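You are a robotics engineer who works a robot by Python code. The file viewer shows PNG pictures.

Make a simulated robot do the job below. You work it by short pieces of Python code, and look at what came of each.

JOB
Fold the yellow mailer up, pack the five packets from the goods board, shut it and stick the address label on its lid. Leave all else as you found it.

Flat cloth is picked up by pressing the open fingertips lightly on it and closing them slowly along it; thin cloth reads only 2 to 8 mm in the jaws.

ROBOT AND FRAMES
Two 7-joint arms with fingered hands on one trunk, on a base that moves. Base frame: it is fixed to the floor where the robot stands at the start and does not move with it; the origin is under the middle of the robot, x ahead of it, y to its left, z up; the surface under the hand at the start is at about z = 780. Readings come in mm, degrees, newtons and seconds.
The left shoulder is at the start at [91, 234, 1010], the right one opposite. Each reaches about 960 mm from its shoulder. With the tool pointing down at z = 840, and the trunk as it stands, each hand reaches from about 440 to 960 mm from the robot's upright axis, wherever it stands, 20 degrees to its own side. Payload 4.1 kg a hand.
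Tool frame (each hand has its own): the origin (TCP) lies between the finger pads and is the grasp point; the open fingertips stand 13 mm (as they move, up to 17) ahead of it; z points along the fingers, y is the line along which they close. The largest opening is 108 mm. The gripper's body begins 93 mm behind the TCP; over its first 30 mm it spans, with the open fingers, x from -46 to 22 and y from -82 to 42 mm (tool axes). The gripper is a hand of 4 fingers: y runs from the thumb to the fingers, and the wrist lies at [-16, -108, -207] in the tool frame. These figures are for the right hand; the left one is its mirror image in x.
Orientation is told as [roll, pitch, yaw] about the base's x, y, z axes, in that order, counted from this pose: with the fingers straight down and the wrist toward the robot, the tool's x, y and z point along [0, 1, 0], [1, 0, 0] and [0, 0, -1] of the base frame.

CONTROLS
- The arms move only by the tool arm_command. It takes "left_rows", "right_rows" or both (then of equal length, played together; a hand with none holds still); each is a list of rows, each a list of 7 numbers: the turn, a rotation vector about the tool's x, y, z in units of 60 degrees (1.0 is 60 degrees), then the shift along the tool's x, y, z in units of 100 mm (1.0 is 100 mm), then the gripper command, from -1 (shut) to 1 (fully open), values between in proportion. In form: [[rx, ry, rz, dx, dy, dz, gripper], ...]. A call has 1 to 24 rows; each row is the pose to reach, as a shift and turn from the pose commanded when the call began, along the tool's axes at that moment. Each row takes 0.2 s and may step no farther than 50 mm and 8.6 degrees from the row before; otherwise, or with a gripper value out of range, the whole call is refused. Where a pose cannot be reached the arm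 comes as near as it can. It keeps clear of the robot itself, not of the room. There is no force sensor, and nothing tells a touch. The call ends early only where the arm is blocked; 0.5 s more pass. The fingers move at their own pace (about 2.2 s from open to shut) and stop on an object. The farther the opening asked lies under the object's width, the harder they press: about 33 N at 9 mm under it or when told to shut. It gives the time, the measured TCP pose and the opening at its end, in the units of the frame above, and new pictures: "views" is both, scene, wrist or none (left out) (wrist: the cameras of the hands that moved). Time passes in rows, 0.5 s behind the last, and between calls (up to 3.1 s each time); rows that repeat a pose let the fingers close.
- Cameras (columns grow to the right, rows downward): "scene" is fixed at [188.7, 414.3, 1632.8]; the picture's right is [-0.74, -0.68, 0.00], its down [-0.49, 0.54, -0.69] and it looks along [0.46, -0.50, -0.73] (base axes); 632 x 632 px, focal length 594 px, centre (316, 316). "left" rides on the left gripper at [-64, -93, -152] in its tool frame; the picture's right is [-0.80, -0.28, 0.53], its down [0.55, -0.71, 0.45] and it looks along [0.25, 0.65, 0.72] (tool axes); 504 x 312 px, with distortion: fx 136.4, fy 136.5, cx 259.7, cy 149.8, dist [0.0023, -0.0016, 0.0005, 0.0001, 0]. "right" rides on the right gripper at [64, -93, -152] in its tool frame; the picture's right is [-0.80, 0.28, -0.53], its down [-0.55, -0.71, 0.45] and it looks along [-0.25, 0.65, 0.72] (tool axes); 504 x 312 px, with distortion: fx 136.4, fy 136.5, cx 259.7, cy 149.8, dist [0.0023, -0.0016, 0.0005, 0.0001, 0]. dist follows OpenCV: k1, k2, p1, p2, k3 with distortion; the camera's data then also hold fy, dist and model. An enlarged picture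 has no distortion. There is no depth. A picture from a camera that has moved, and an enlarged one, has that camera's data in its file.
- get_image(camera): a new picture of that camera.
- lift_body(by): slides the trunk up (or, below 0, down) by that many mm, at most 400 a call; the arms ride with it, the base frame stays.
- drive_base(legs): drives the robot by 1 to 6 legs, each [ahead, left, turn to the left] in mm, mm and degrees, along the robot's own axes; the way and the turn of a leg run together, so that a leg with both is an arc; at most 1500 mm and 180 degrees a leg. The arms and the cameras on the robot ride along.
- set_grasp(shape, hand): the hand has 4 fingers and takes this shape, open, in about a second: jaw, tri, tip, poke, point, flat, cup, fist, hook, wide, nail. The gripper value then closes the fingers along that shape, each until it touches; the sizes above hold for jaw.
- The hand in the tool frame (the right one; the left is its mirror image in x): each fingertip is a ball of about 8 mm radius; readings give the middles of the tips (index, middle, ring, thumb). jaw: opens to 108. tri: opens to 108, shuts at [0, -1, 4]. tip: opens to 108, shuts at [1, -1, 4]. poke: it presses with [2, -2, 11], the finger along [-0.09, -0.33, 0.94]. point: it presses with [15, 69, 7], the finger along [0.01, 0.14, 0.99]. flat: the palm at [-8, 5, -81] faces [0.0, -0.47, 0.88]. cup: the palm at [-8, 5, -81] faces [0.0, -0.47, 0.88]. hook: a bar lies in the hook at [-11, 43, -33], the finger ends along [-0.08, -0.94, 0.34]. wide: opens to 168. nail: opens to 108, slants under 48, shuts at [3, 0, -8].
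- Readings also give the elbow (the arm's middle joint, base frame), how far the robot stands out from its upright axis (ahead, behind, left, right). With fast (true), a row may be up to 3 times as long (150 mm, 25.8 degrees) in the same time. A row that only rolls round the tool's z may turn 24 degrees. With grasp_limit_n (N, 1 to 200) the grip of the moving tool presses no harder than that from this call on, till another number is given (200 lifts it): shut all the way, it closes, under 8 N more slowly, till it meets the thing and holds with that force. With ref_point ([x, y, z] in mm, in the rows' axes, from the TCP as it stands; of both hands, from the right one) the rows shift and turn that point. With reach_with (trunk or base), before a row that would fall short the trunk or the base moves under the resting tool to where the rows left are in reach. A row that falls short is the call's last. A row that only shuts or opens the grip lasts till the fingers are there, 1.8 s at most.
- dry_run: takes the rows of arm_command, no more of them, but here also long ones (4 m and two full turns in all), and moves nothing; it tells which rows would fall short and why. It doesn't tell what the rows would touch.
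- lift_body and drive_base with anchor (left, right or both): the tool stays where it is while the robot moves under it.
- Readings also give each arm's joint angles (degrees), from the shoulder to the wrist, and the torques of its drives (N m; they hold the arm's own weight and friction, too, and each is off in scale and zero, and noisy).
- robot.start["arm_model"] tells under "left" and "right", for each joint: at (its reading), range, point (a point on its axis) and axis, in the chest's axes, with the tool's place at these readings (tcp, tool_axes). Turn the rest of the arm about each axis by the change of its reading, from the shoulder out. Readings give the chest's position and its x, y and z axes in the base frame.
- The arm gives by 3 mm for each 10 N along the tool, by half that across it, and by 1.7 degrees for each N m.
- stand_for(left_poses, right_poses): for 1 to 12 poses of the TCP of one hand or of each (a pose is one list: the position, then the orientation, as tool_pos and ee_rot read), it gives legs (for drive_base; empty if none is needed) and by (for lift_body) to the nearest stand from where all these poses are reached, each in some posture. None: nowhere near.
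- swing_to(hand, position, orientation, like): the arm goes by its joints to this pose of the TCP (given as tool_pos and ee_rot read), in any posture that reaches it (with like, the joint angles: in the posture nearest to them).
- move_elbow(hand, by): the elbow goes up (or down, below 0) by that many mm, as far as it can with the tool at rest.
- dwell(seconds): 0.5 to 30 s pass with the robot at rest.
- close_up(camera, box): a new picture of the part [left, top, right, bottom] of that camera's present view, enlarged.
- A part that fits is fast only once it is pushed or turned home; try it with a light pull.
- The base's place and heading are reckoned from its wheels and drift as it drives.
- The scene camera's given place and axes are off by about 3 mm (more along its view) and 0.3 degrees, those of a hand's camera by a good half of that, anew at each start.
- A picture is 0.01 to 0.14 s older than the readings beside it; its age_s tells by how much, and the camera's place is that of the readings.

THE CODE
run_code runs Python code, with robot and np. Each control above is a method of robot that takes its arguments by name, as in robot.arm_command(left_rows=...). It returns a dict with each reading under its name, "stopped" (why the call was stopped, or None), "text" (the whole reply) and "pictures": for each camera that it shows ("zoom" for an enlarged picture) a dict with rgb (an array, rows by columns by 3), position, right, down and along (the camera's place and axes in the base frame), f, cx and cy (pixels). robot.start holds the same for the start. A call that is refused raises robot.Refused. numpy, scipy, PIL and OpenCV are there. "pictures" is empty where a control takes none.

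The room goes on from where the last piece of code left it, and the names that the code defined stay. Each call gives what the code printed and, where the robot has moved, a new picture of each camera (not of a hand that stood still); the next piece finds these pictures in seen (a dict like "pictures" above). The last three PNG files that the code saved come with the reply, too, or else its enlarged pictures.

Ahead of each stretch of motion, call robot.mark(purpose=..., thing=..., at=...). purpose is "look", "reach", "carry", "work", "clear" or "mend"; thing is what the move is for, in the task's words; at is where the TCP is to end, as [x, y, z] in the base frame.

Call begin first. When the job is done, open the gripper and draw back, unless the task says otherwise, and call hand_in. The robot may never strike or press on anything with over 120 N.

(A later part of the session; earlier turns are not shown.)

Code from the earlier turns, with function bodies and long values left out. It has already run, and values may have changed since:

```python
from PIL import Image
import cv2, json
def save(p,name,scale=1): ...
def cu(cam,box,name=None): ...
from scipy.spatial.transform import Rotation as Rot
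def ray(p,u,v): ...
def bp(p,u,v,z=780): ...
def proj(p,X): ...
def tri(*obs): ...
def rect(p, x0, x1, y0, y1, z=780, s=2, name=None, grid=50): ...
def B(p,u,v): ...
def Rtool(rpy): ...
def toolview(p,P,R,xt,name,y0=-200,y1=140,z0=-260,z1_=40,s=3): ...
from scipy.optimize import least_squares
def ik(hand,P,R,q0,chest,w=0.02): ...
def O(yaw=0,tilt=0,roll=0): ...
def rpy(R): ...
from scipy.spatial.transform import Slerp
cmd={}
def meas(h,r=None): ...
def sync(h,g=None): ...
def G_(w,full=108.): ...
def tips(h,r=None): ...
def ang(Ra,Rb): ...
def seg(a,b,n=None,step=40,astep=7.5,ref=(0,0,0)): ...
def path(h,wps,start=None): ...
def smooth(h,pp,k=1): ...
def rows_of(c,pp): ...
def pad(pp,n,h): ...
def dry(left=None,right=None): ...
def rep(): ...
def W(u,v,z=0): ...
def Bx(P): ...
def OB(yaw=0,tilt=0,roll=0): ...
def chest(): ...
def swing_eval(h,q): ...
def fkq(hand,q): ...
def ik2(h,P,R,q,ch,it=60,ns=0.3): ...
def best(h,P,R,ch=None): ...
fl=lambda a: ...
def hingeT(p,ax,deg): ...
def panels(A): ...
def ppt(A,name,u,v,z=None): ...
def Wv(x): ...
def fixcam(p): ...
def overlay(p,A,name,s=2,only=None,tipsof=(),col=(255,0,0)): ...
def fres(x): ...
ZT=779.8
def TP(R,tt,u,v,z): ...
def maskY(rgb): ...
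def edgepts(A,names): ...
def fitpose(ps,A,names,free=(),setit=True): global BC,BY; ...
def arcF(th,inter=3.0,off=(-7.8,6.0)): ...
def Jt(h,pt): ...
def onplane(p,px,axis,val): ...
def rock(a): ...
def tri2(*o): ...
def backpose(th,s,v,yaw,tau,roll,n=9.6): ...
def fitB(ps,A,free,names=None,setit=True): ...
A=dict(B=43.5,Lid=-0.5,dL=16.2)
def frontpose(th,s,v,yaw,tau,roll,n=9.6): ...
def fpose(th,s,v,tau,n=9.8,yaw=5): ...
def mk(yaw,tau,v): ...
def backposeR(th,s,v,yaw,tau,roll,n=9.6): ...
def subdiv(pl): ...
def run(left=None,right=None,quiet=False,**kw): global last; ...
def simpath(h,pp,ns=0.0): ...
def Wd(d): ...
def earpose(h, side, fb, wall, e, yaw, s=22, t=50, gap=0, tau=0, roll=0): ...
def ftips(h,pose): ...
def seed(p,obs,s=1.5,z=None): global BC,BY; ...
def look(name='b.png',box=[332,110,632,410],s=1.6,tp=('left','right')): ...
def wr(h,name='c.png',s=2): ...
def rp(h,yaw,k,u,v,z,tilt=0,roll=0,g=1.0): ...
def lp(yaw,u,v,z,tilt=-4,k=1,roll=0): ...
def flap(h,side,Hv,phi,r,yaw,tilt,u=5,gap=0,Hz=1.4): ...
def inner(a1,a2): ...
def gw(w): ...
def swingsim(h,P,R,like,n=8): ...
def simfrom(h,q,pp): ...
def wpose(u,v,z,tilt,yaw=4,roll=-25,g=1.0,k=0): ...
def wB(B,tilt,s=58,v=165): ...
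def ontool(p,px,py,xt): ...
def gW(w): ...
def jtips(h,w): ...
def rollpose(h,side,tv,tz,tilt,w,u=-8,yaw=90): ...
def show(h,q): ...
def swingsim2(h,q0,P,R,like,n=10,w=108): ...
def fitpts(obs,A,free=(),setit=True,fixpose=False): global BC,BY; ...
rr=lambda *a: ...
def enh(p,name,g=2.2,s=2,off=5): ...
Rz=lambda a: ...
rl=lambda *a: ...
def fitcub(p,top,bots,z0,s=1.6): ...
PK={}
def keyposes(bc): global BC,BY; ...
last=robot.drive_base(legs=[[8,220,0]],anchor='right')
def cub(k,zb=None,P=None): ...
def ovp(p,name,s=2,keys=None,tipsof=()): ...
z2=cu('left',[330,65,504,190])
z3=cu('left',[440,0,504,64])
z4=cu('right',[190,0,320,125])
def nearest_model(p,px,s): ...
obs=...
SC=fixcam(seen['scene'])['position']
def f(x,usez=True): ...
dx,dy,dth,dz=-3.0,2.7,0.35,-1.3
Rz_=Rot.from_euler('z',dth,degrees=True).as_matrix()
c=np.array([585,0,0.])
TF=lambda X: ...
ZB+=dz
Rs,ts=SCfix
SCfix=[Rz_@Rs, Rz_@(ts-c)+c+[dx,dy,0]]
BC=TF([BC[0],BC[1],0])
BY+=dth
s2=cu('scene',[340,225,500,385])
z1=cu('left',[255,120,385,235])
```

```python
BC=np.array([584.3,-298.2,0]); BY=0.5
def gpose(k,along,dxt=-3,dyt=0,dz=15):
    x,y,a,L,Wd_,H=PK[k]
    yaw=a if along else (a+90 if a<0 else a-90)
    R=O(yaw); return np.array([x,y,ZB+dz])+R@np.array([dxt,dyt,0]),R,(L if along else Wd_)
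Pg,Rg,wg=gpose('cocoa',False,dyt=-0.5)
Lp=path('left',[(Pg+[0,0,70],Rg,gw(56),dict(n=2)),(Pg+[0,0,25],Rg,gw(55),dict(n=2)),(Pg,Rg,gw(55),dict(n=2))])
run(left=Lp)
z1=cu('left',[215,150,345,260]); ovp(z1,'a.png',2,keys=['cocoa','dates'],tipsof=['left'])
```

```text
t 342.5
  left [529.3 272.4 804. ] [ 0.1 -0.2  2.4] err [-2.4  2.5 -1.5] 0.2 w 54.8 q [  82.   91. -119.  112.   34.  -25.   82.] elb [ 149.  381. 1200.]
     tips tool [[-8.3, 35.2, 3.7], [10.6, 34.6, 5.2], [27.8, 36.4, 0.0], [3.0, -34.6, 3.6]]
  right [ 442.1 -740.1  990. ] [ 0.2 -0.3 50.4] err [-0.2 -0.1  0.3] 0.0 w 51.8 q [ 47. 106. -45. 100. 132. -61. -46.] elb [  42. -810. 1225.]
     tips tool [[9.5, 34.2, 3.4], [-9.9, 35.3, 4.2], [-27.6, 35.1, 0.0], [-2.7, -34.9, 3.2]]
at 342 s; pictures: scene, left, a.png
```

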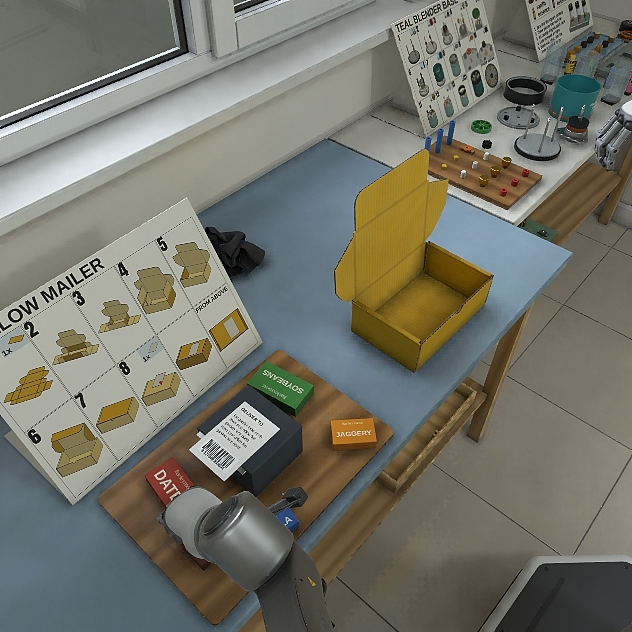

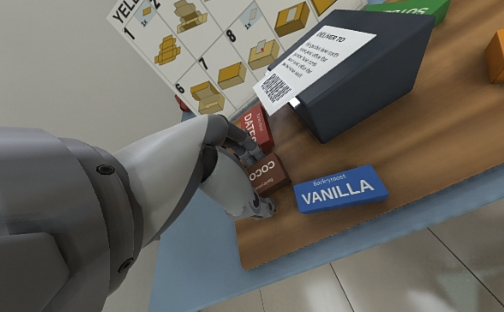

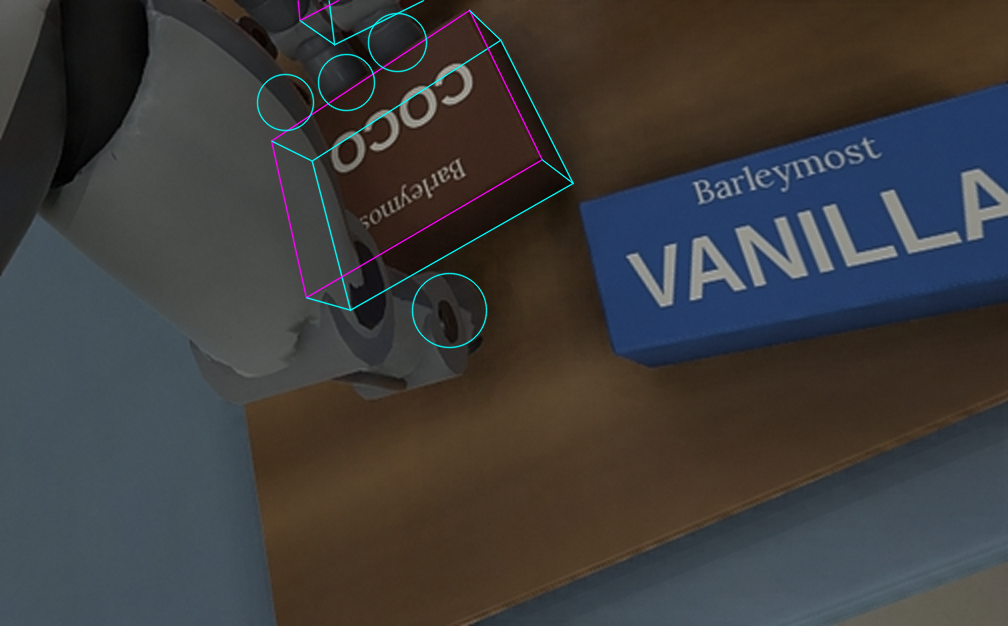

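```python
sync('left')
P=Pg.copy(); P[1]=cmd['left'][0][1]-1
run(left=[[P,Rg,gw(48)],[P,Rg,-1]],grasp_limit_n=12)
z1=cu('left',[215,150,345,260]); ovp(z1,'a.png',2,keys=['cocoa'],tipsof=['left'])
```

```text
t 343.8
  left [532.  271.5 807.6] [0.1 0.  2.5] err [0.3 0.1 2.1] 0.2 w 41.5 q [  83.   91. -119.  112.   35.  -26.   82.] elb [ 152.  376. 1201.]
     tips tool [[-7.4, 28.2, 3.4], [10.4, 27.8, 4.2], [28.3, 26.4, 1.0], [1.6, -28.7, 2.9]]
  right [ 442.2 -740.1  990. ] [ 0.2 -0.3 50.4] err [-0.1 -0.1  0.3] 0.0 w 51.8 q [ 47. 106. -45. 100. 132. -61. -46.] elb [  42. -810. 1225.]
     tips tool [[9.5, 34.2, 3.4], [-9.9, 35.3, 4.2], [-27.6, 35.1, 0.0], [-2.7, -34.9, 3.2]]
at 344 s; pictures: scene, left, a.png
```

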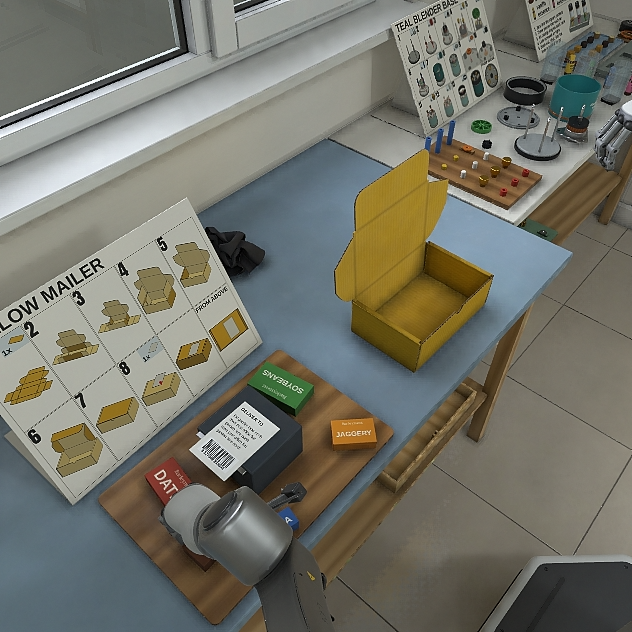

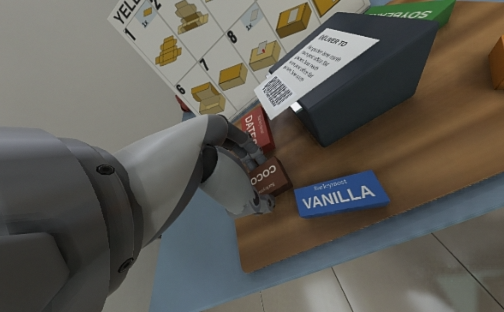

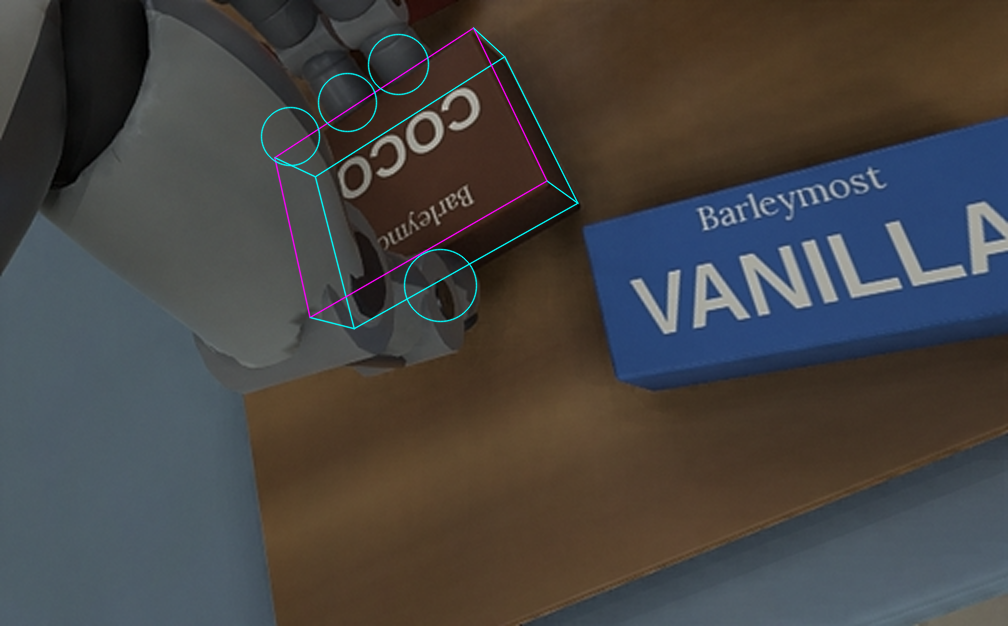

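```python
def spline(h,wps,step=44,start=None):
    # wps: (P,R,g,rad): corner-rounded polyline, evenly stepped; R and g blend by path length
    cur=start or cmd[h]; pts=[np.array(cur[0],float)]+[np.array(w[0],float) for w in wps]
    Rs=[cur[1]]; gs=[cur[2]]
    for w in wps: Rs.append(Rs[-1] if w[1] is None else w[1]); gs.append(gs[-1] if w[2] is None else w[2])
    D=[(pts[0],0.)]
    for i in range(1,len(pts)-1):
        a,b,c_=pts[i-1],pts[i],pts[i+1]; la,lc=np.linalg.norm(b-a),np.linalg.norm(c_-b); r=wps[i-1][3] if len(wps[i-1])>3 else 30
        ra,rc=min(r,la*.5),min(r,lc*.5); s_=b+(a-b)/max(la,1e-6)*ra; e_=b+(c_-b)/max(lc,1e-6)*rc
        for t in np.linspace(0,1,13): D.append(((1-t)**2*s_+2*t*(1-t)*b+t*t*e_,(1-t)*(i-ra/max(la,1e-6))+t*(i+rc/max(lc,1e-6))))
    D.append((pts[-1],len(pts)-1.))
    X=np.array([d[0] for d in D]); U=np.array([d[1] for d in D]); sl=Slerp(np.arange(len(pts)),Rot.from_matrix(Rs))
    RR=sl(U); da=np.degrees((RR[:-1].inv()*RR[1:]).magnitude())
    cost=np.r_[0,np.cumsum(np.maximum(np.linalg.norm(np.diff(X,axis=0),axis=1)/step,da/7.8))+1e-9*np.arange(1,len(X))]
    n=int(np.ceil(cost[-1]))+1; T=cost[-1]
    tt=np.r_[np.linspace(0,T,n)[1:-1],T-0.3*T/(n-1),T] if n>2 else np.array([0.7*T,T])
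    out=[]
    for t in tt:
        u=np.interp(t,cost,U); out.append([np.array([np.interp(t,cost,X[:,j]) for j in range(3)]),sl(min(u,len(pts)-1)).as_matrix(),float(np.interp(u,np.arange(len(pts)),gs))])
    return out
P=cmd['left'][0]; Pp=W(-3,-62,2.8+16.8)
Lp=spline('left',[([P[0],P[1],925],None,None,35),([560,-215,925],OB(0),None,60),([Pp[0],Pp[1],915],None,None,35),(Pp,None,None)])
print(len(Lp)); print(simpath('left',Lp)[::3]); dry(left=Lp)
```

```text
21
[[  91.   93. -122.  115.   45.  -28.   74.    0.  140.  379. 1222.]
 [ 103.   93. -121.  123.   56.  -40.   71.    0.  141.  369. 1252.]
 [ 103.   80. -117.  128.   50.  -50.   90.    0.  218.  328. 1260.]
 [ 105.   63. -112.  127.   51.  -58.  103.    0.  299.  251. 1267.]
 [ 107.   45. -108.  120.   57.  -63.  110.    0.  357.  146. 1269.]
 [ 108.   27. -104.  104.   64.  -65.  110.    0.  383.   28. 1254.]
 [ 103.   14. -107.   91.   61.  -63.  112.    0.  392.  -44. 1191.]]
every row is in reach
left fingertips at the last pose, as now bent (base frame): [[611.0, -370.0, 799.0], [611.0, -352.0, 799.0], [609.0, -334.0, 802.0], [554.0, -360.0, 800.0]]
at 344 s; pictures: scene
```

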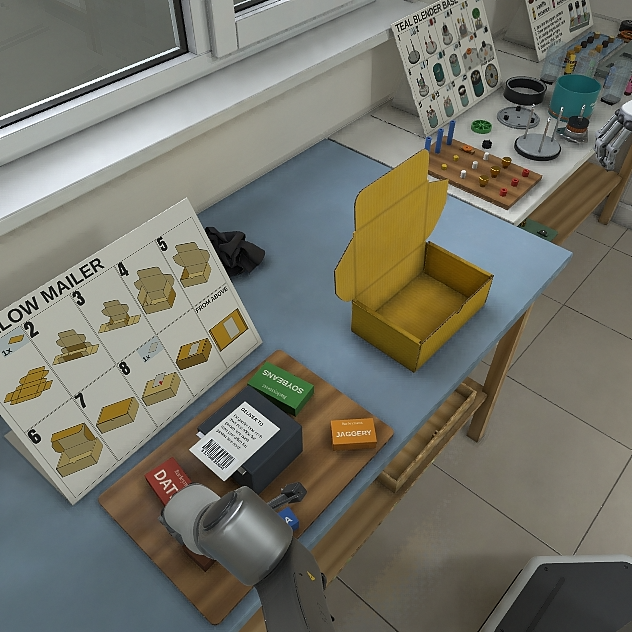

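```python
import re,ast
def truecmd(h,fix=True):
    t=robot.dry_run(**{h+'_rows':[[0,0,0,0,0,0,cmd[h][2]]]})['text']
    X=np.array(ast.literal_eval(re.search(h+r' fingertips.*?: (\[\[.*?\]\])',t).group(1)))
    T=np.array(last[h+'_fingertips']); P=(X-T@cmd[h][1].T).mean(0)
    print(h,'true cmd',P.round(1),'mine',cmd[h][0].round(1),'meas',meas(h)[0])
    if fix: cmd[h][0]=P
truecmd('left'); truecmd('right',False)
```

```text
left true cmd [533.4 269.7 806.9] mine [531.7 271.4 805.5] meas [532.  271.5 807.6]
right true cmd [ 442.2 -741.1  990.4] mine [ 442.3 -740.   989.7] meas [ 442.2 -740.1  990. ]
at 344 s; pictures: scene
```

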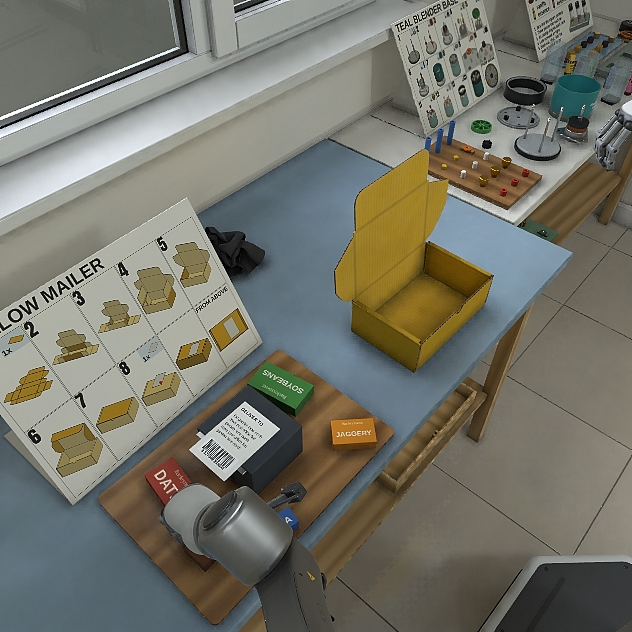

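```python
def truecmd(h,fix=True,quiet=False):
    T=np.array(last[h+'_fingertips']); A_=[];B_=[]
    for d in ([0,0,0],[2,0,0],[-2,0,0],[0,2,0],[0,-2,0],[0,0,-2],[0,0,2]):
        t=robot.dry_run(**{h+'_rows':[[0,0,0,*d,cmd[h][2]]]})['text']
        m=re.search(h+r' fingertips.*?: (\[\[.*?\]\])',t)
        if not m or 'every row' not in t: continue
        B_.append(np.array(ast.literal_eval(m.group(1)))); A_.append(T+np.array(d)*100)
    A_=np.vstack(A_);B_=np.vstack(B_); R=Rot.align_vectors(B_-B_.mean(0),A_-A_.mean(0))[0].as_matrix(); P=B_.mean(0)-R@A_.mean(0)
    if not quiet: print(h,len(A_)//4,'true cmd',P.round(1),np.round(rpy(R),2),'mine',cmd[h][0].round(1),np.round(rpy(cmd[h][1]),2),'meas',meas(h)[0],'res',np.abs(A_@R.T+P-B_).max().round(1))
    if fix: cmd[h][0]=P; cmd[h][1]=R
truecmd('left'); truecmd('right')
P=cmd['left'][0]; Pp=W(-3,-62,2.8+17.3)
Lp=spline('left',[([P[0],P[1],925],None,None,35),([560,-215,925],OB(0),None,60),([Pp[0],Pp[1],915],None,None,35),(Pp,None,None)])
dry(left=Lp); print(Pp)
```

```text
left 7 true cmd [533.6 269.6 807.1] [-0.1  0.1  2.2] mine [533.4 269.7 806.9] [0.  0.  2.3] meas [532.  271.5 807.6] res 1.0
right 6 true cmd [ 442.2 -741.   990.4] [ 0.1 -0.1 50.3] mine [ 442.3 -740.   989.7] [ 0.2 -0.3 50.4] meas [ 442.2 -740.1  990. ] res 0.7
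every row is in reach
left fingertips at the last pose, as now bent (base frame): [[610.0, -368.0, 796.0], [610.0, -350.0, 796.0], [609.0, -332.0, 799.0], [553.0, -358.0, 797.0]]
[ 581.8 -360.2  799.9]
at 344 s; pictures: scene
```

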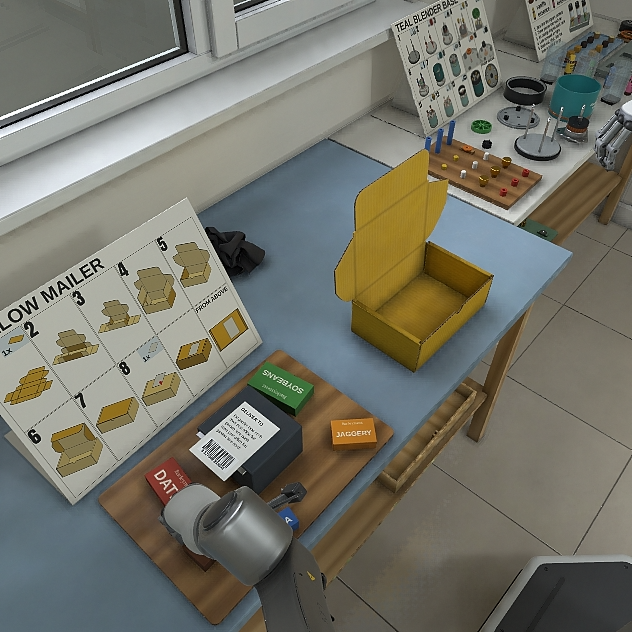

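```python
robot.mark(purpose='carry',thing='cocoa packet',at=Pp.round(0).tolist())
run(left=Lp)
z1=cu('left',[180,90,400,260]); overlay(z1,A,'a.png',s=2,tipsof=['left'])
```

```text
t 348.5
  left [ 581.9 -361.6  802.3] [-0.2 -0.3  0.3] err [ 0.1 -1.4  2.4] 0.4 w 40.2 q [  99.   14. -108.   89.   56.  -63.  114.] elb [ 393.  -42. 1162.]
     tips tool [[-9.0, 26.2, 4.7], [10.5, 25.8, 4.7], [28.4, 26.5, 0.4], [1.6, -28.7, 2.9]]
  right [ 442.3 -740.8  989.2] [ 0.2 -0.3 50.4] err [ 0.1  0.2 -1.2] 0.2 w 51.8 q [ 47. 106. -44. 101. 132. -61. -46.] elb [  43. -811. 1225.]
     tips tool [[9.5, 34.2, 3.4], [-9.9, 35.3, 4.2], [-27.6, 35.1, 0.0], [-2.7, -34.9, 3.2]]
at 348 s; pictures: scene, left, a.png
```

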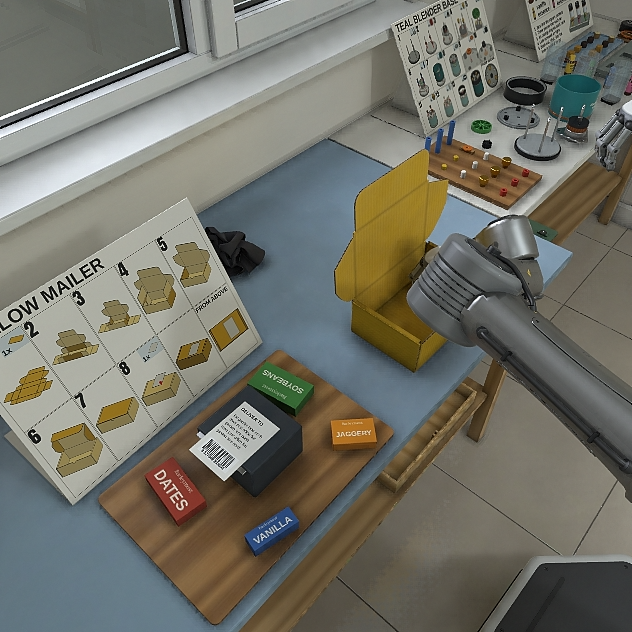

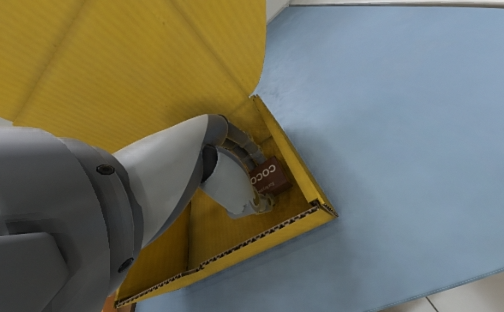

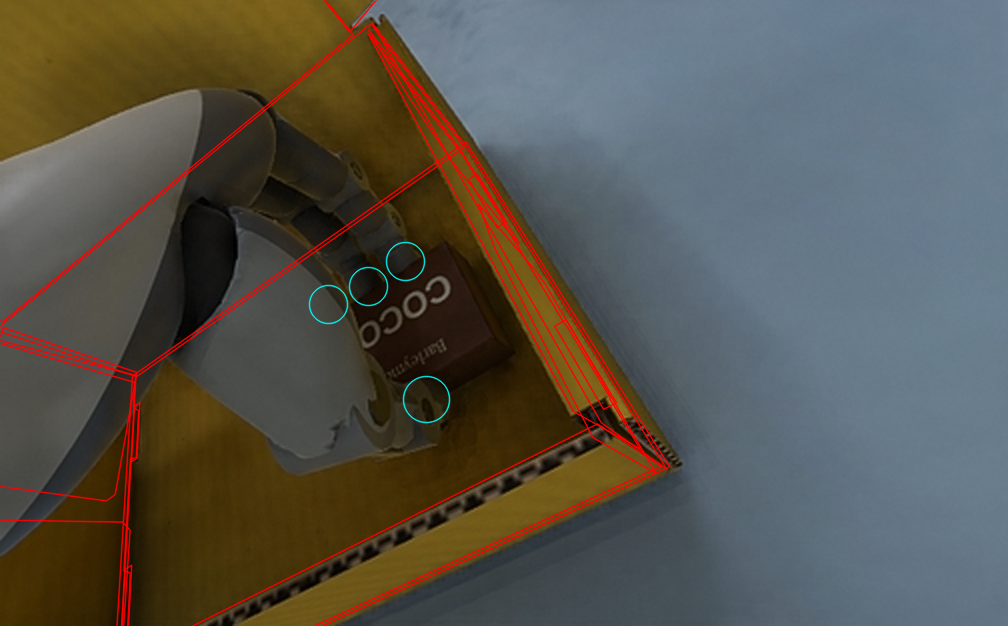

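```python
def goto_pick(k,along,wopen,wrel,dxt=-3,dyt=0,dz=14.5,zt=925,via=None):
    P,R,_=cmd['left']; Pg,Rg,wg=gpose(k,along,dxt,dyt,dz)
    Lp=[[P,R,gw(wrel)]]
    wp=[([P[0],P[1],915],None,None,30),([560,max(P[1]+60,-215),zt],None,None,50),([min(Pg[0],575),min(-90,Pg[1]-60),zt],None,gw(min(wopen,90)),50),([Pg[0],Pg[1],zt],Rg,gw(wopen),35),(Pg+[0,0,20],None,None,10)]
    Lp+=spline('left',wp,start=Lp[0])+[[Pg+[0,0,6],Rg,gw(wopen)],[Pg,Rg,gw(wopen)]]
    return Lp,Pg,Rg
Lp,Pg,Rg=goto_pick('dates',True,107,56,dxt=-6)
dry(left=Lp); print(len(Lp)); print(np.array([np.r_[r_[0],r_[2]*54+54] for r_ in Lp]).round(0))
```

```text
every row is in reach
left fingertips at the last pose, as now bent (base frame): [[653.0, 241.0, 801.0], [655.0, 260.0, 801.0], [657.0, 278.0, 805.0], [599.0, 259.0, 802.0]]
23
[[ 582. -360.  800.   56.]
 [ 582. -360.  843.   56.]
 [ 582. -360.  885.   56.]
 [ 578. -337.  916.   56.]
 [ 572. -295.  919.   56.]
 [ 566. -253.  922.   56.]
 [ 563. -210.  924.   58.]
 [ 566. -168.  925.   69.]
 [ 571. -125.  925.   79.]
 [ 576.  -83.  925.   87.]
 [ 583.  -41.  925.   92.]
 [ 589.    1.  925.   95.]
 [ 596.   43.  925.   97.]
 [ 602.   86.  925.   99.]
 [ 609.  128.  925.  101.]
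 [ 615.  170.  925.  103.]
 [ 622.  212.  925.  105.]
 [ 627.  249.  910.  107.]
 [ 628.  253.  868.  107.]
 [ 628.  253.  838.  107.]
 [ 628.  253.  825.  107.]
 [ 628.  253.  811.  107.]
 [ 628.  253.  805.  107.]]
at 348 s; pictures: scene
```

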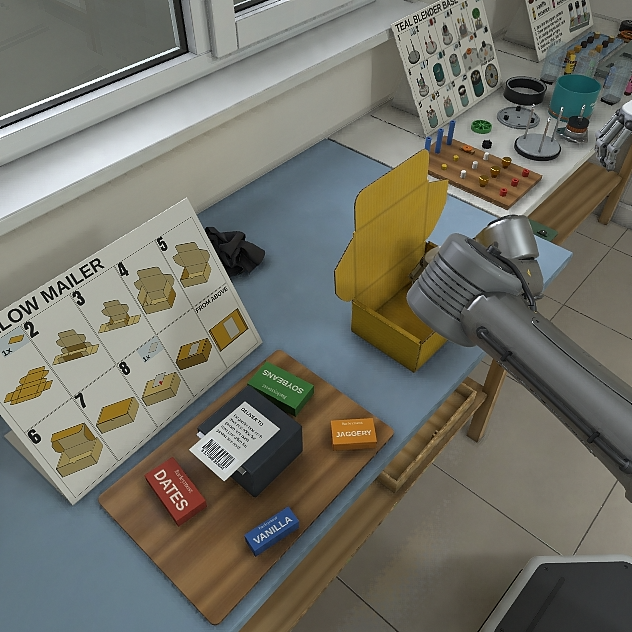

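```python
robot.mark(purpose='clear',thing='cocoa packet',at=cmd['left'][0].round(0).tolist())
run(left=Lp[:1],quiet=True)
robot.mark(purpose='reach',thing='dates packet',at=Pg.round(0).tolist())
run(left=Lp[1:])
z1=cu('left',[200,110,350,260]); ovp(z1,'a.png',2,keys=['dates'],tipsof=['left'])
p=look('b.png',[340,225,500,385],1.3)
```

```text
t 356.0
  left [628.1 254.7 803.5] [ 0.   0.1 -7.2] err [ 0.1  1.8 -1.5] 0.1 w 105.9 q [  85.   77. -118.   95.   61.  -18.   55.] elb [ 233.  336. 1190.]
     tips tool [[-8.6, 60.4, 4.0], [10.0, 61.0, 3.8], [27.1, 61.0, 0.8], [7.2, -61.0, 2.0]]
  right [ 442.3 -740.3  990.6] [ 0.2 -0.3 50.4] err [0.1 0.7 0.2] 0.2 w 51.8 q [ 47. 106. -45. 100. 132. -61. -46.] elb [  43. -811. 1225.]
     tips tool [[9.5, 34.2, 3.4], [-9.9, 35.3, 4.2], [-27.6, 35.1, 0.0], [-2.7, -34.9, 3.2]]
at 356 s; pictures: scene, left, a.png, b.png
```

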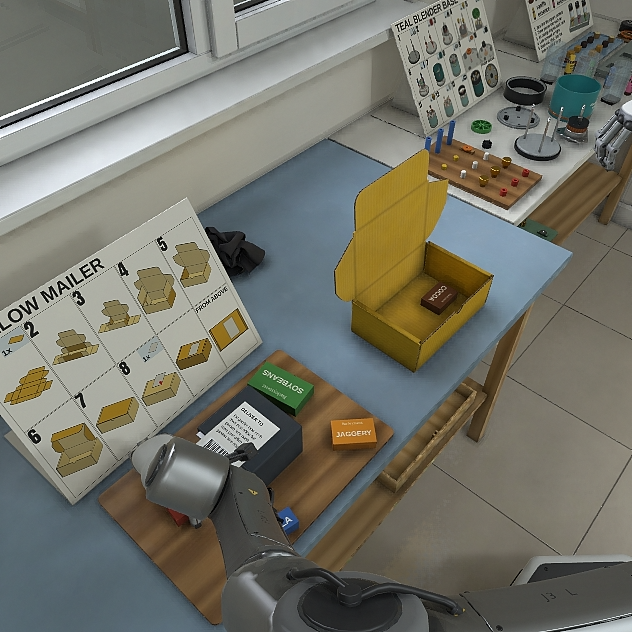

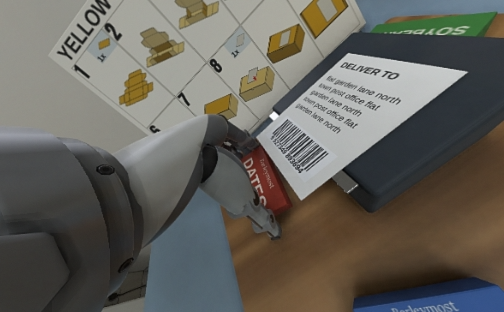

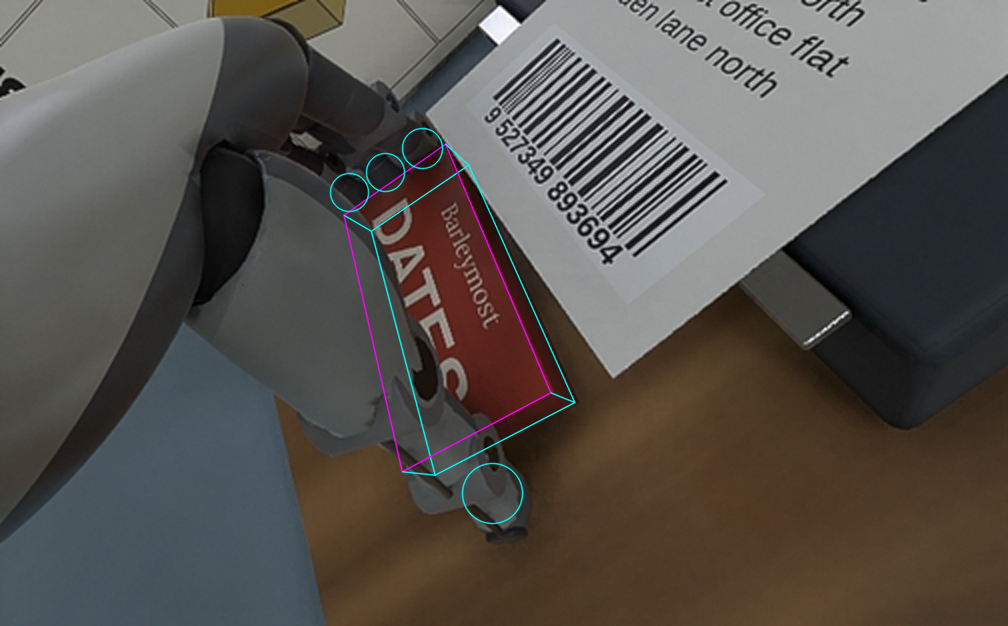

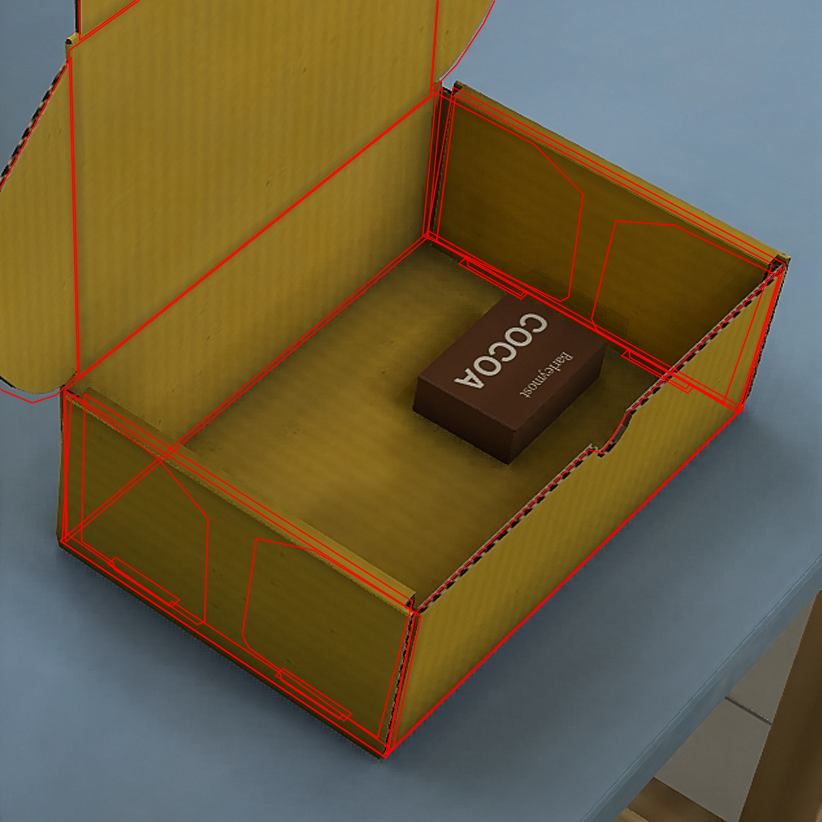

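```python
LBw=cu('left',[255,40,480,210]); Image.fromarray(cv2.resize(LBw['rgb'],None,fx=2.5,fy=2.5,interpolation=cv2.INTER_CUBIC)).save('a.png')
q=fixcam(p)
for px in [(414,409),(509,463)]: print('cocoa bottom',Bx(bp(q,px[0]/1.3,px[1]/1.3,ZT+2.8)).round(1))
for px in [(605,346),(417,374),(514,429)]: print('cocoa top',Bx(bp(q,px[0]/1.3,px[1]/1.3,ZT+20.7)).round(1))
run(left=[[Pg,Rg,-1]],grasp_limit_n=12)
z1=cu('left',[200,110,350,260]); ovp(z1,'b.png',2,keys=['dates'],tipsof=['left'])
```

```text
cocoa bottom [ 18.7 -29.3   2.8]
cocoa bottom [-25.1 -30.5   2.8]
cocoa top [-24.2 -92.   20.7]
cocoa top [ 20.3 -29.7  20.7]
cocoa top [-24.1 -30.6  20.7]
t 356.9
  left [627.8 254.6 803.9] [ 0.   0.  -7.2] err [-0.2  1.7 -1.1] 0.1 w 100.3 q [  85.   77. -118.   95.   61.  -18.   55.] elb [ 229.  341. 1193.]
     tips tool [[-9.0, 56.8, 4.5], [10.0, 52.3, 4.6], [27.2, 52.7, 1.4], [7.2, -59.2, 3.2]]
  right [ 442.2 -740.3  990.5] [ 0.2 -0.3 50.4] err [-0.   0.7  0.1] 0.2 w 51.8 q [ 47. 106. -45. 100. 132. -61. -46.] elb [  43. -811. 1225.]
     tips tool [[9.5, 34.2, 3.4], [-9.9, 35.3, 4.2], [-27.6, 35.1, 0.0], [-2.7, -34.9, 3.2]]
at 357 s; pictures: scene, left, a.png, b.png
```

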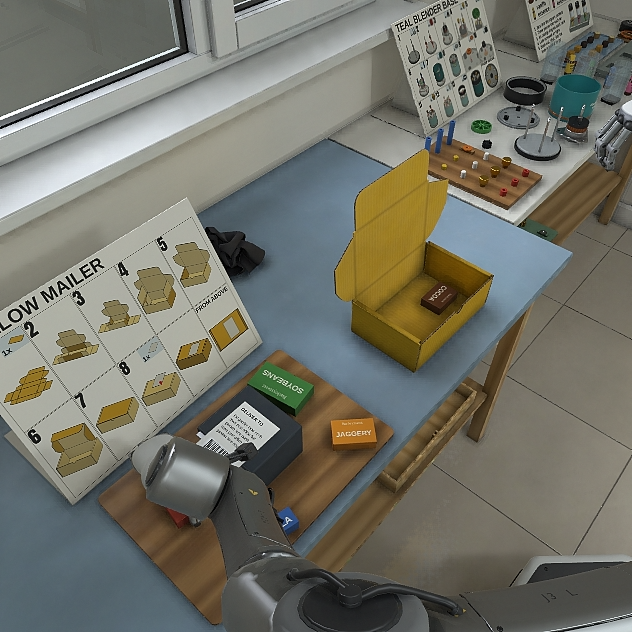

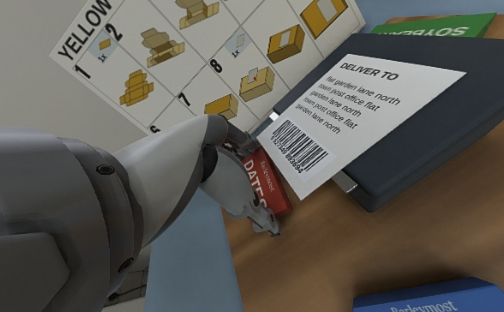

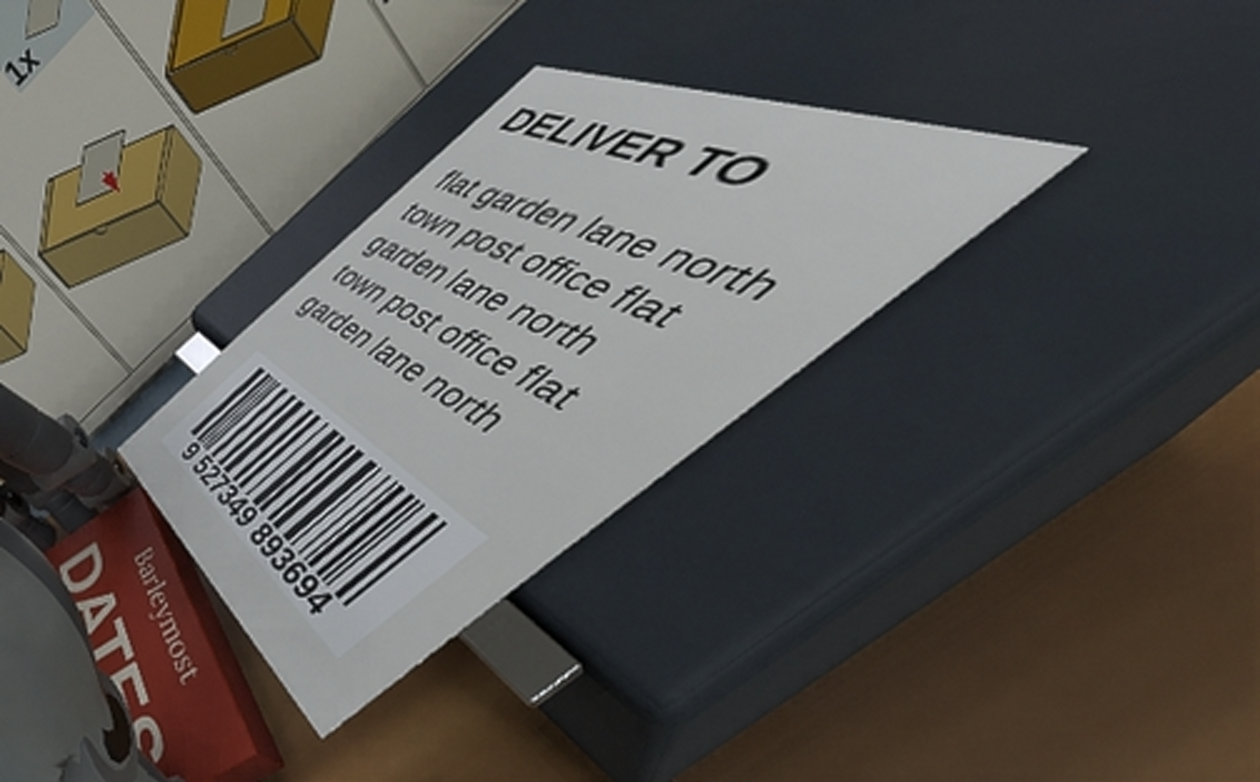

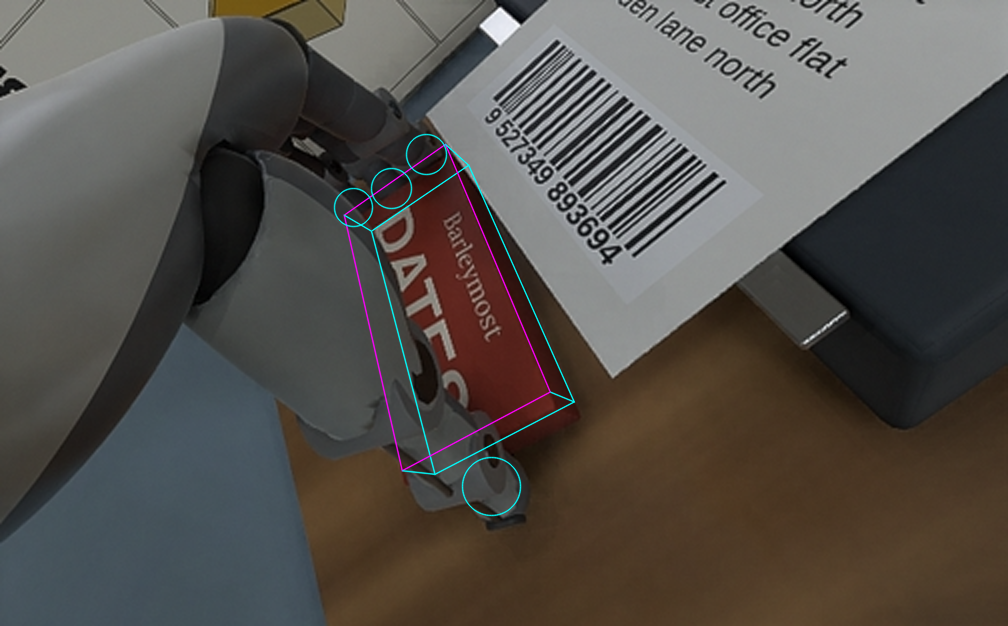

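```python
robot.mark(purpose='carry',thing='dates packet',at=W(-4,-4,17).round(0).tolist())
run(left=[[Pg+[0,0,3],Rg,-1],[Pg+[0,1,12],Rg,-1],[Pg+[0,2,30],Rg,-1]])
z1=cu('left',[200,110,350,260]); ovp(z1,'b.png',2,keys=['dates'],tipsof=['left'])
```

```text
t 358.0
  left [629.2 255.8 834.2] [ 0.   0.  -7.2] err [ 1.2  0.9 -0.8] 0.1 w 99.4 q [  92.   79. -122.   97.   68.  -19.   51.] elb [ 228.  333. 1218.]
     tips tool [[-8.8, 54.1, 6.7], [10.0, 52.3, 4.6], [27.2, 51.7, 0.0], [6.4, -55.2, 3.1]]
  right [ 442.  -740.5  990.8] [ 0.2 -0.3 50.4] err [-0.2  0.5  0.4] 0.2 w 51.8 q [ 47. 106. -44. 100. 132. -61. -46.] elb [  42. -810. 1224.]
     tips tool [[9.5, 34.2, 3.4], [-9.9, 35.3, 4.2], [-27.6, 35.1, 0.0], [-2.7, -34.9, 3.2]]
at 358 s; pictures: scene, left, b.png
```

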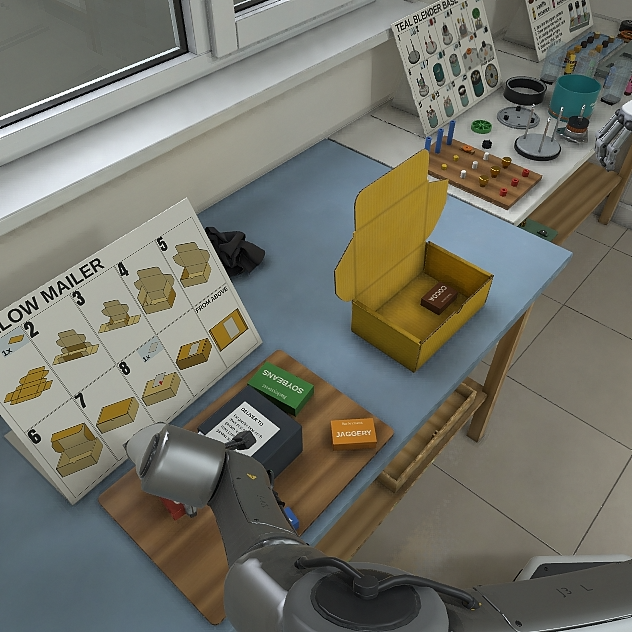

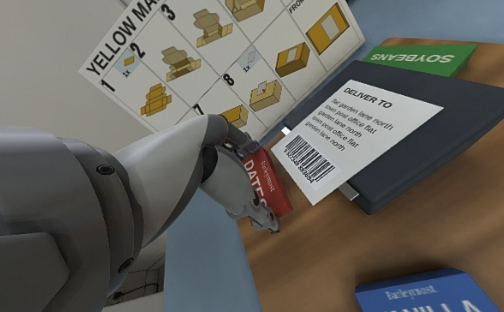

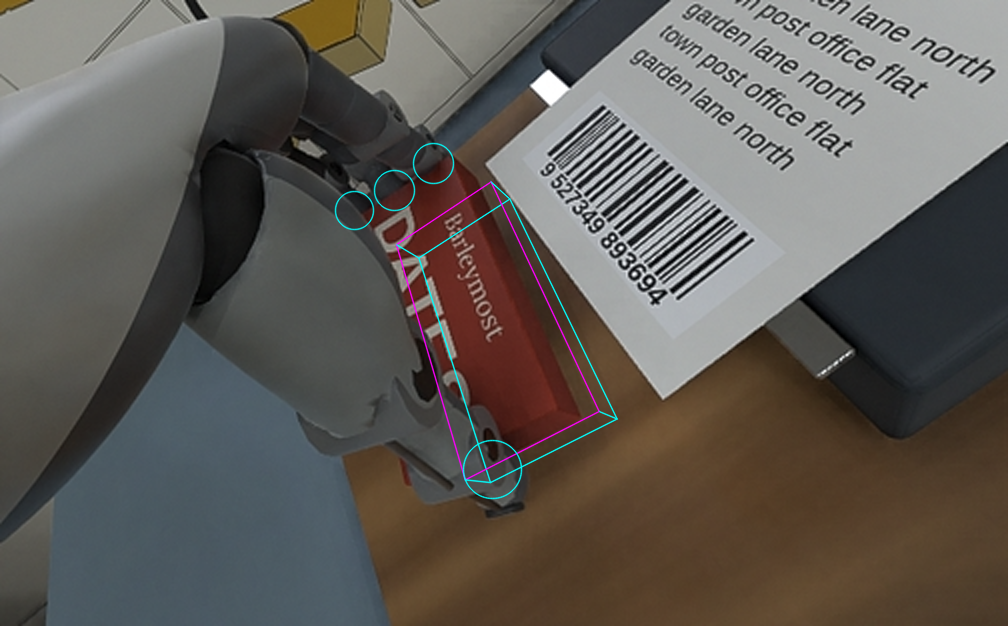

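```python
P=cmd['left'][0]; Pp=W(0,-5.5,2.8+14)
Lp=spline('left',[([P[0],P[1]+2,925],None,None,30),([562,-100,925],OB(0),None,60),([566,-220,922],None,None,30),([Pp[0],Pp[1],918],None,None,25),(Pp+[0,0,20],None,None)])+[[Pp+[0,0,6],OB(0),-1],[Pp,OB(0),-1]]
dry(left=Lp); print(len(Lp))
run(left=Lp)
z1=cu('left',[150,90,370,260]); overlay(z1,A,'a.png',s=2,tipsof=['left'])
```

```text
every row is in reach
left fingertips at the last pose, as now bent (base frame): [[638.0, -311.0, 791.0], [636.0, -293.0, 793.0], [636.0, -276.0, 797.0], [529.0, -297.0, 794.0]]
20
t 362.5
  left [ 585.7 -303.8  799.9] [ 0.1 -0.3  0.4] err [ 1.4 -0.1  3.3] 0.3 w 99.1 q [  98.   21. -110.   96.   52.  -62.  116.] elb [ 400.    6. 1170.]
     tips tool [[-9.3, 54.1, 6.3], [10.0, 52.3, 4.6], [26.3, 51.4, 0.6], [6.4, -55.2, 3.1]]
  right [ 441.8 -740.8  990.6] [ 0.2 -0.3 50.4] err [-0.4  0.2  0.2] 0.2 w 51.8 q [ 47. 106. -44. 101. 132. -61. -46.] elb [  41. -812. 1221.]
     tips tool [[9.5, 34.2, 3.4], [-9.9, 35.3, 4.2], [-27.6, 35.1, 0.0], [-2.7, -34.9, 3.2]]
at 363 s; pictures: scene, left, a.png
```

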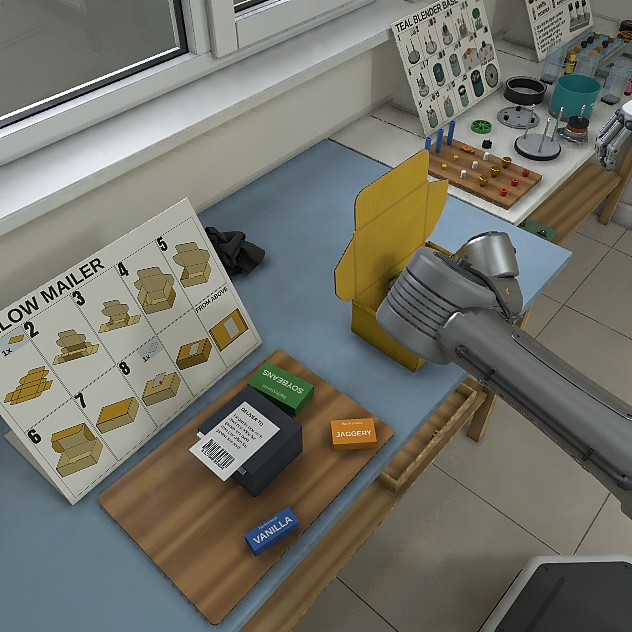

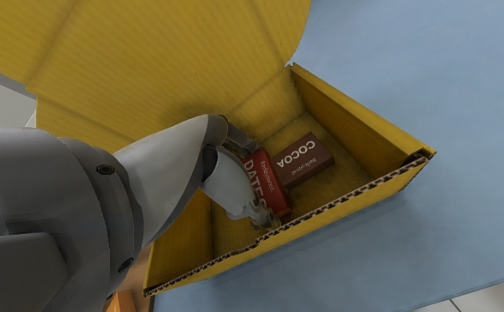

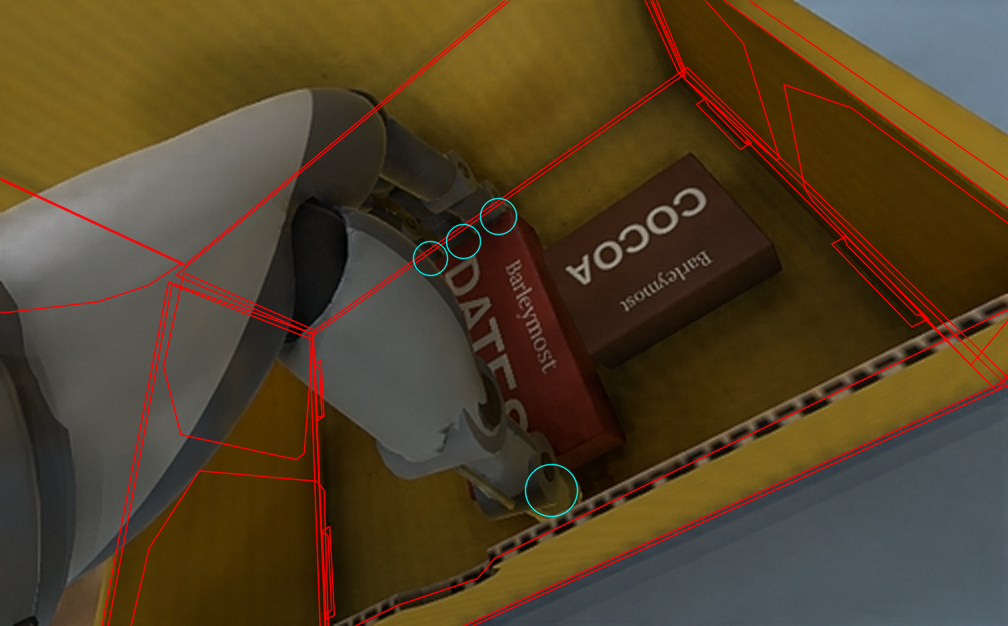

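```python
def goto_pick(k,along,wopen,wrel,dxt=-3,dyt=0,dz=14.5,zt=925,up=2):
    P,R,_=cmd['left']; Pg,Rg,wg=gpose(k,along,dxt,dyt,dz)
    Lp=[[P,R,gw(wrel)]]
    wp=[([P[0],P[1],905],None,None,22),([560,max(P[1]+40,-215),zt],None,None,40),([min(Pg[0],570),min(-90,Pg[1]-60),zt],None,gw(min(max(wopen,wrel),104)) if wopen>wrel else None,40),([Pg[0],Pg[1],zt-20 if Pg[1]<50 else zt],Rg,gw(wopen),35),(Pg+[0,0,20],None,None,10)]
    Lp+=spline('left',wp,start=Lp[0])+[[Pg+[0,0,6],Rg,gw(wopen)],[Pg,Rg,gw(wopen)]]
    return Lp,Pg,Rg
Lp,Pg,Rg=goto_pick('soybeans',True,108,104,dxt=-6,dyt=-0.5,dz=17.5)
dry(left=Lp); print(len(Lp)); print(np.array([np.r_[r_[0],r_[2]*54+54,rpy(r_[1])[2]] for r_ in Lp]).round(0))
```

```text
every row is in reach
left fingertips at the last pose, as now bent (base frame): [[703.0, 15.0, 802.0], [697.0, 33.0, 804.0], [694.0, 50.0, 807.0], [593.0, 9.0, 805.0]]
16
[[ 584. -304.  797.  104.    1.]
 [ 584. -304.  840.  104.    0.]
 [ 584. -304.  882.  104.    0.]
 [ 577. -279.  911.  104.    0.]
 [ 567. -238.  919.  104.    0.]
 [ 562. -196.  924.  104.    0.]
 [ 565. -153.  925.  104.    0.]
 [ 570. -110.  925.  104.    0.]
 [ 586.  -71.  921.  105.    3.]
 [ 611.  -36.  915.  106.    6.]
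 [ 636.   -3.  906.  108.   10.]
 [ 648.   13.  871.  108.   12.]
 [ 648.   13.  841.  108.   12.]
 [ 648.   13.  828.  108.   12.]
 [ 648.   13.  814.  108.   12.]
 [ 648.   13.  808.  108.   12.]]
at 363 s; pictures: scene
```

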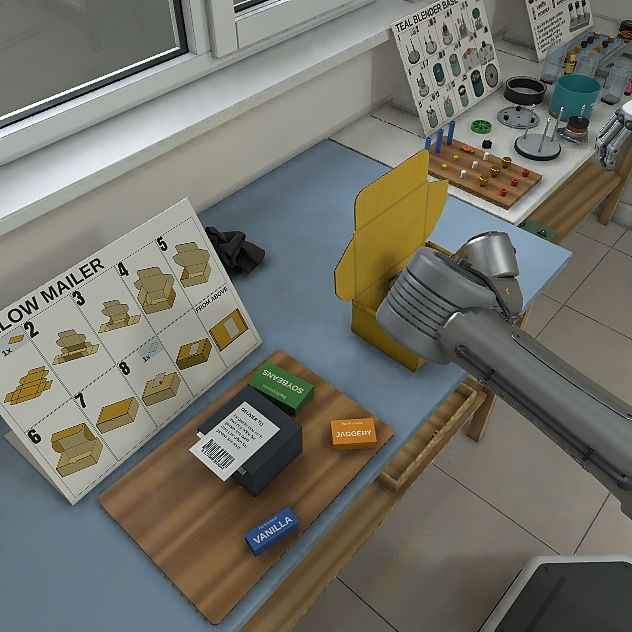

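```python
P,R,_=cmd['left']
L0=[P+[0,0,2.5],R,gw(104)]
Lp=spline('left',[([P[0],P[1],905],None,None,22),([556,-235,922],None,None,40),([558,-80,922],OB(3),None,40),([Pg[0],Pg[1],895],Rg,gw(108),30),(Pg+[0,0,20],None,None,10)],start=L0)+[[Pg+[0,0,6],Rg,1.0],[Pg,Rg,1.0]]
robot.mark(purpose='clear',thing='dates packet',at=cmd['left'][0].round(0).tolist())
run(left=[L0,L0],quiet=True); print(last['left_gripper_width'],last['left_fingertips'])
assert last['left_gripper_width']>100.5
robot.mark(purpose='reach',thing='soybeans packet',at=Pg.round(0).tolist())
run(left=Lp)
z1=cu('left',[200,110,350,260]); ovp(z1,'a.png',2,keys=['soybeans'],tipsof=['left'])
p=look('b.png',[340,225,500,385],1.3)
```

```text
98.3 [[-9.3, 54.1, 6.3], [10.1, 54.5, 3.9], [27.0, 53.5, 0.8], [8.1, -57.6, 1.5]]
Traceback (most recent call last):
  File "code181", line 6, in <module>
    assert last['left_gripper_width']>100.5
           ^^^^^^^^^^^^^^^^^^^^^^^^^^^^^^^^
AssertionError
at 364 s; pictures: scene
```

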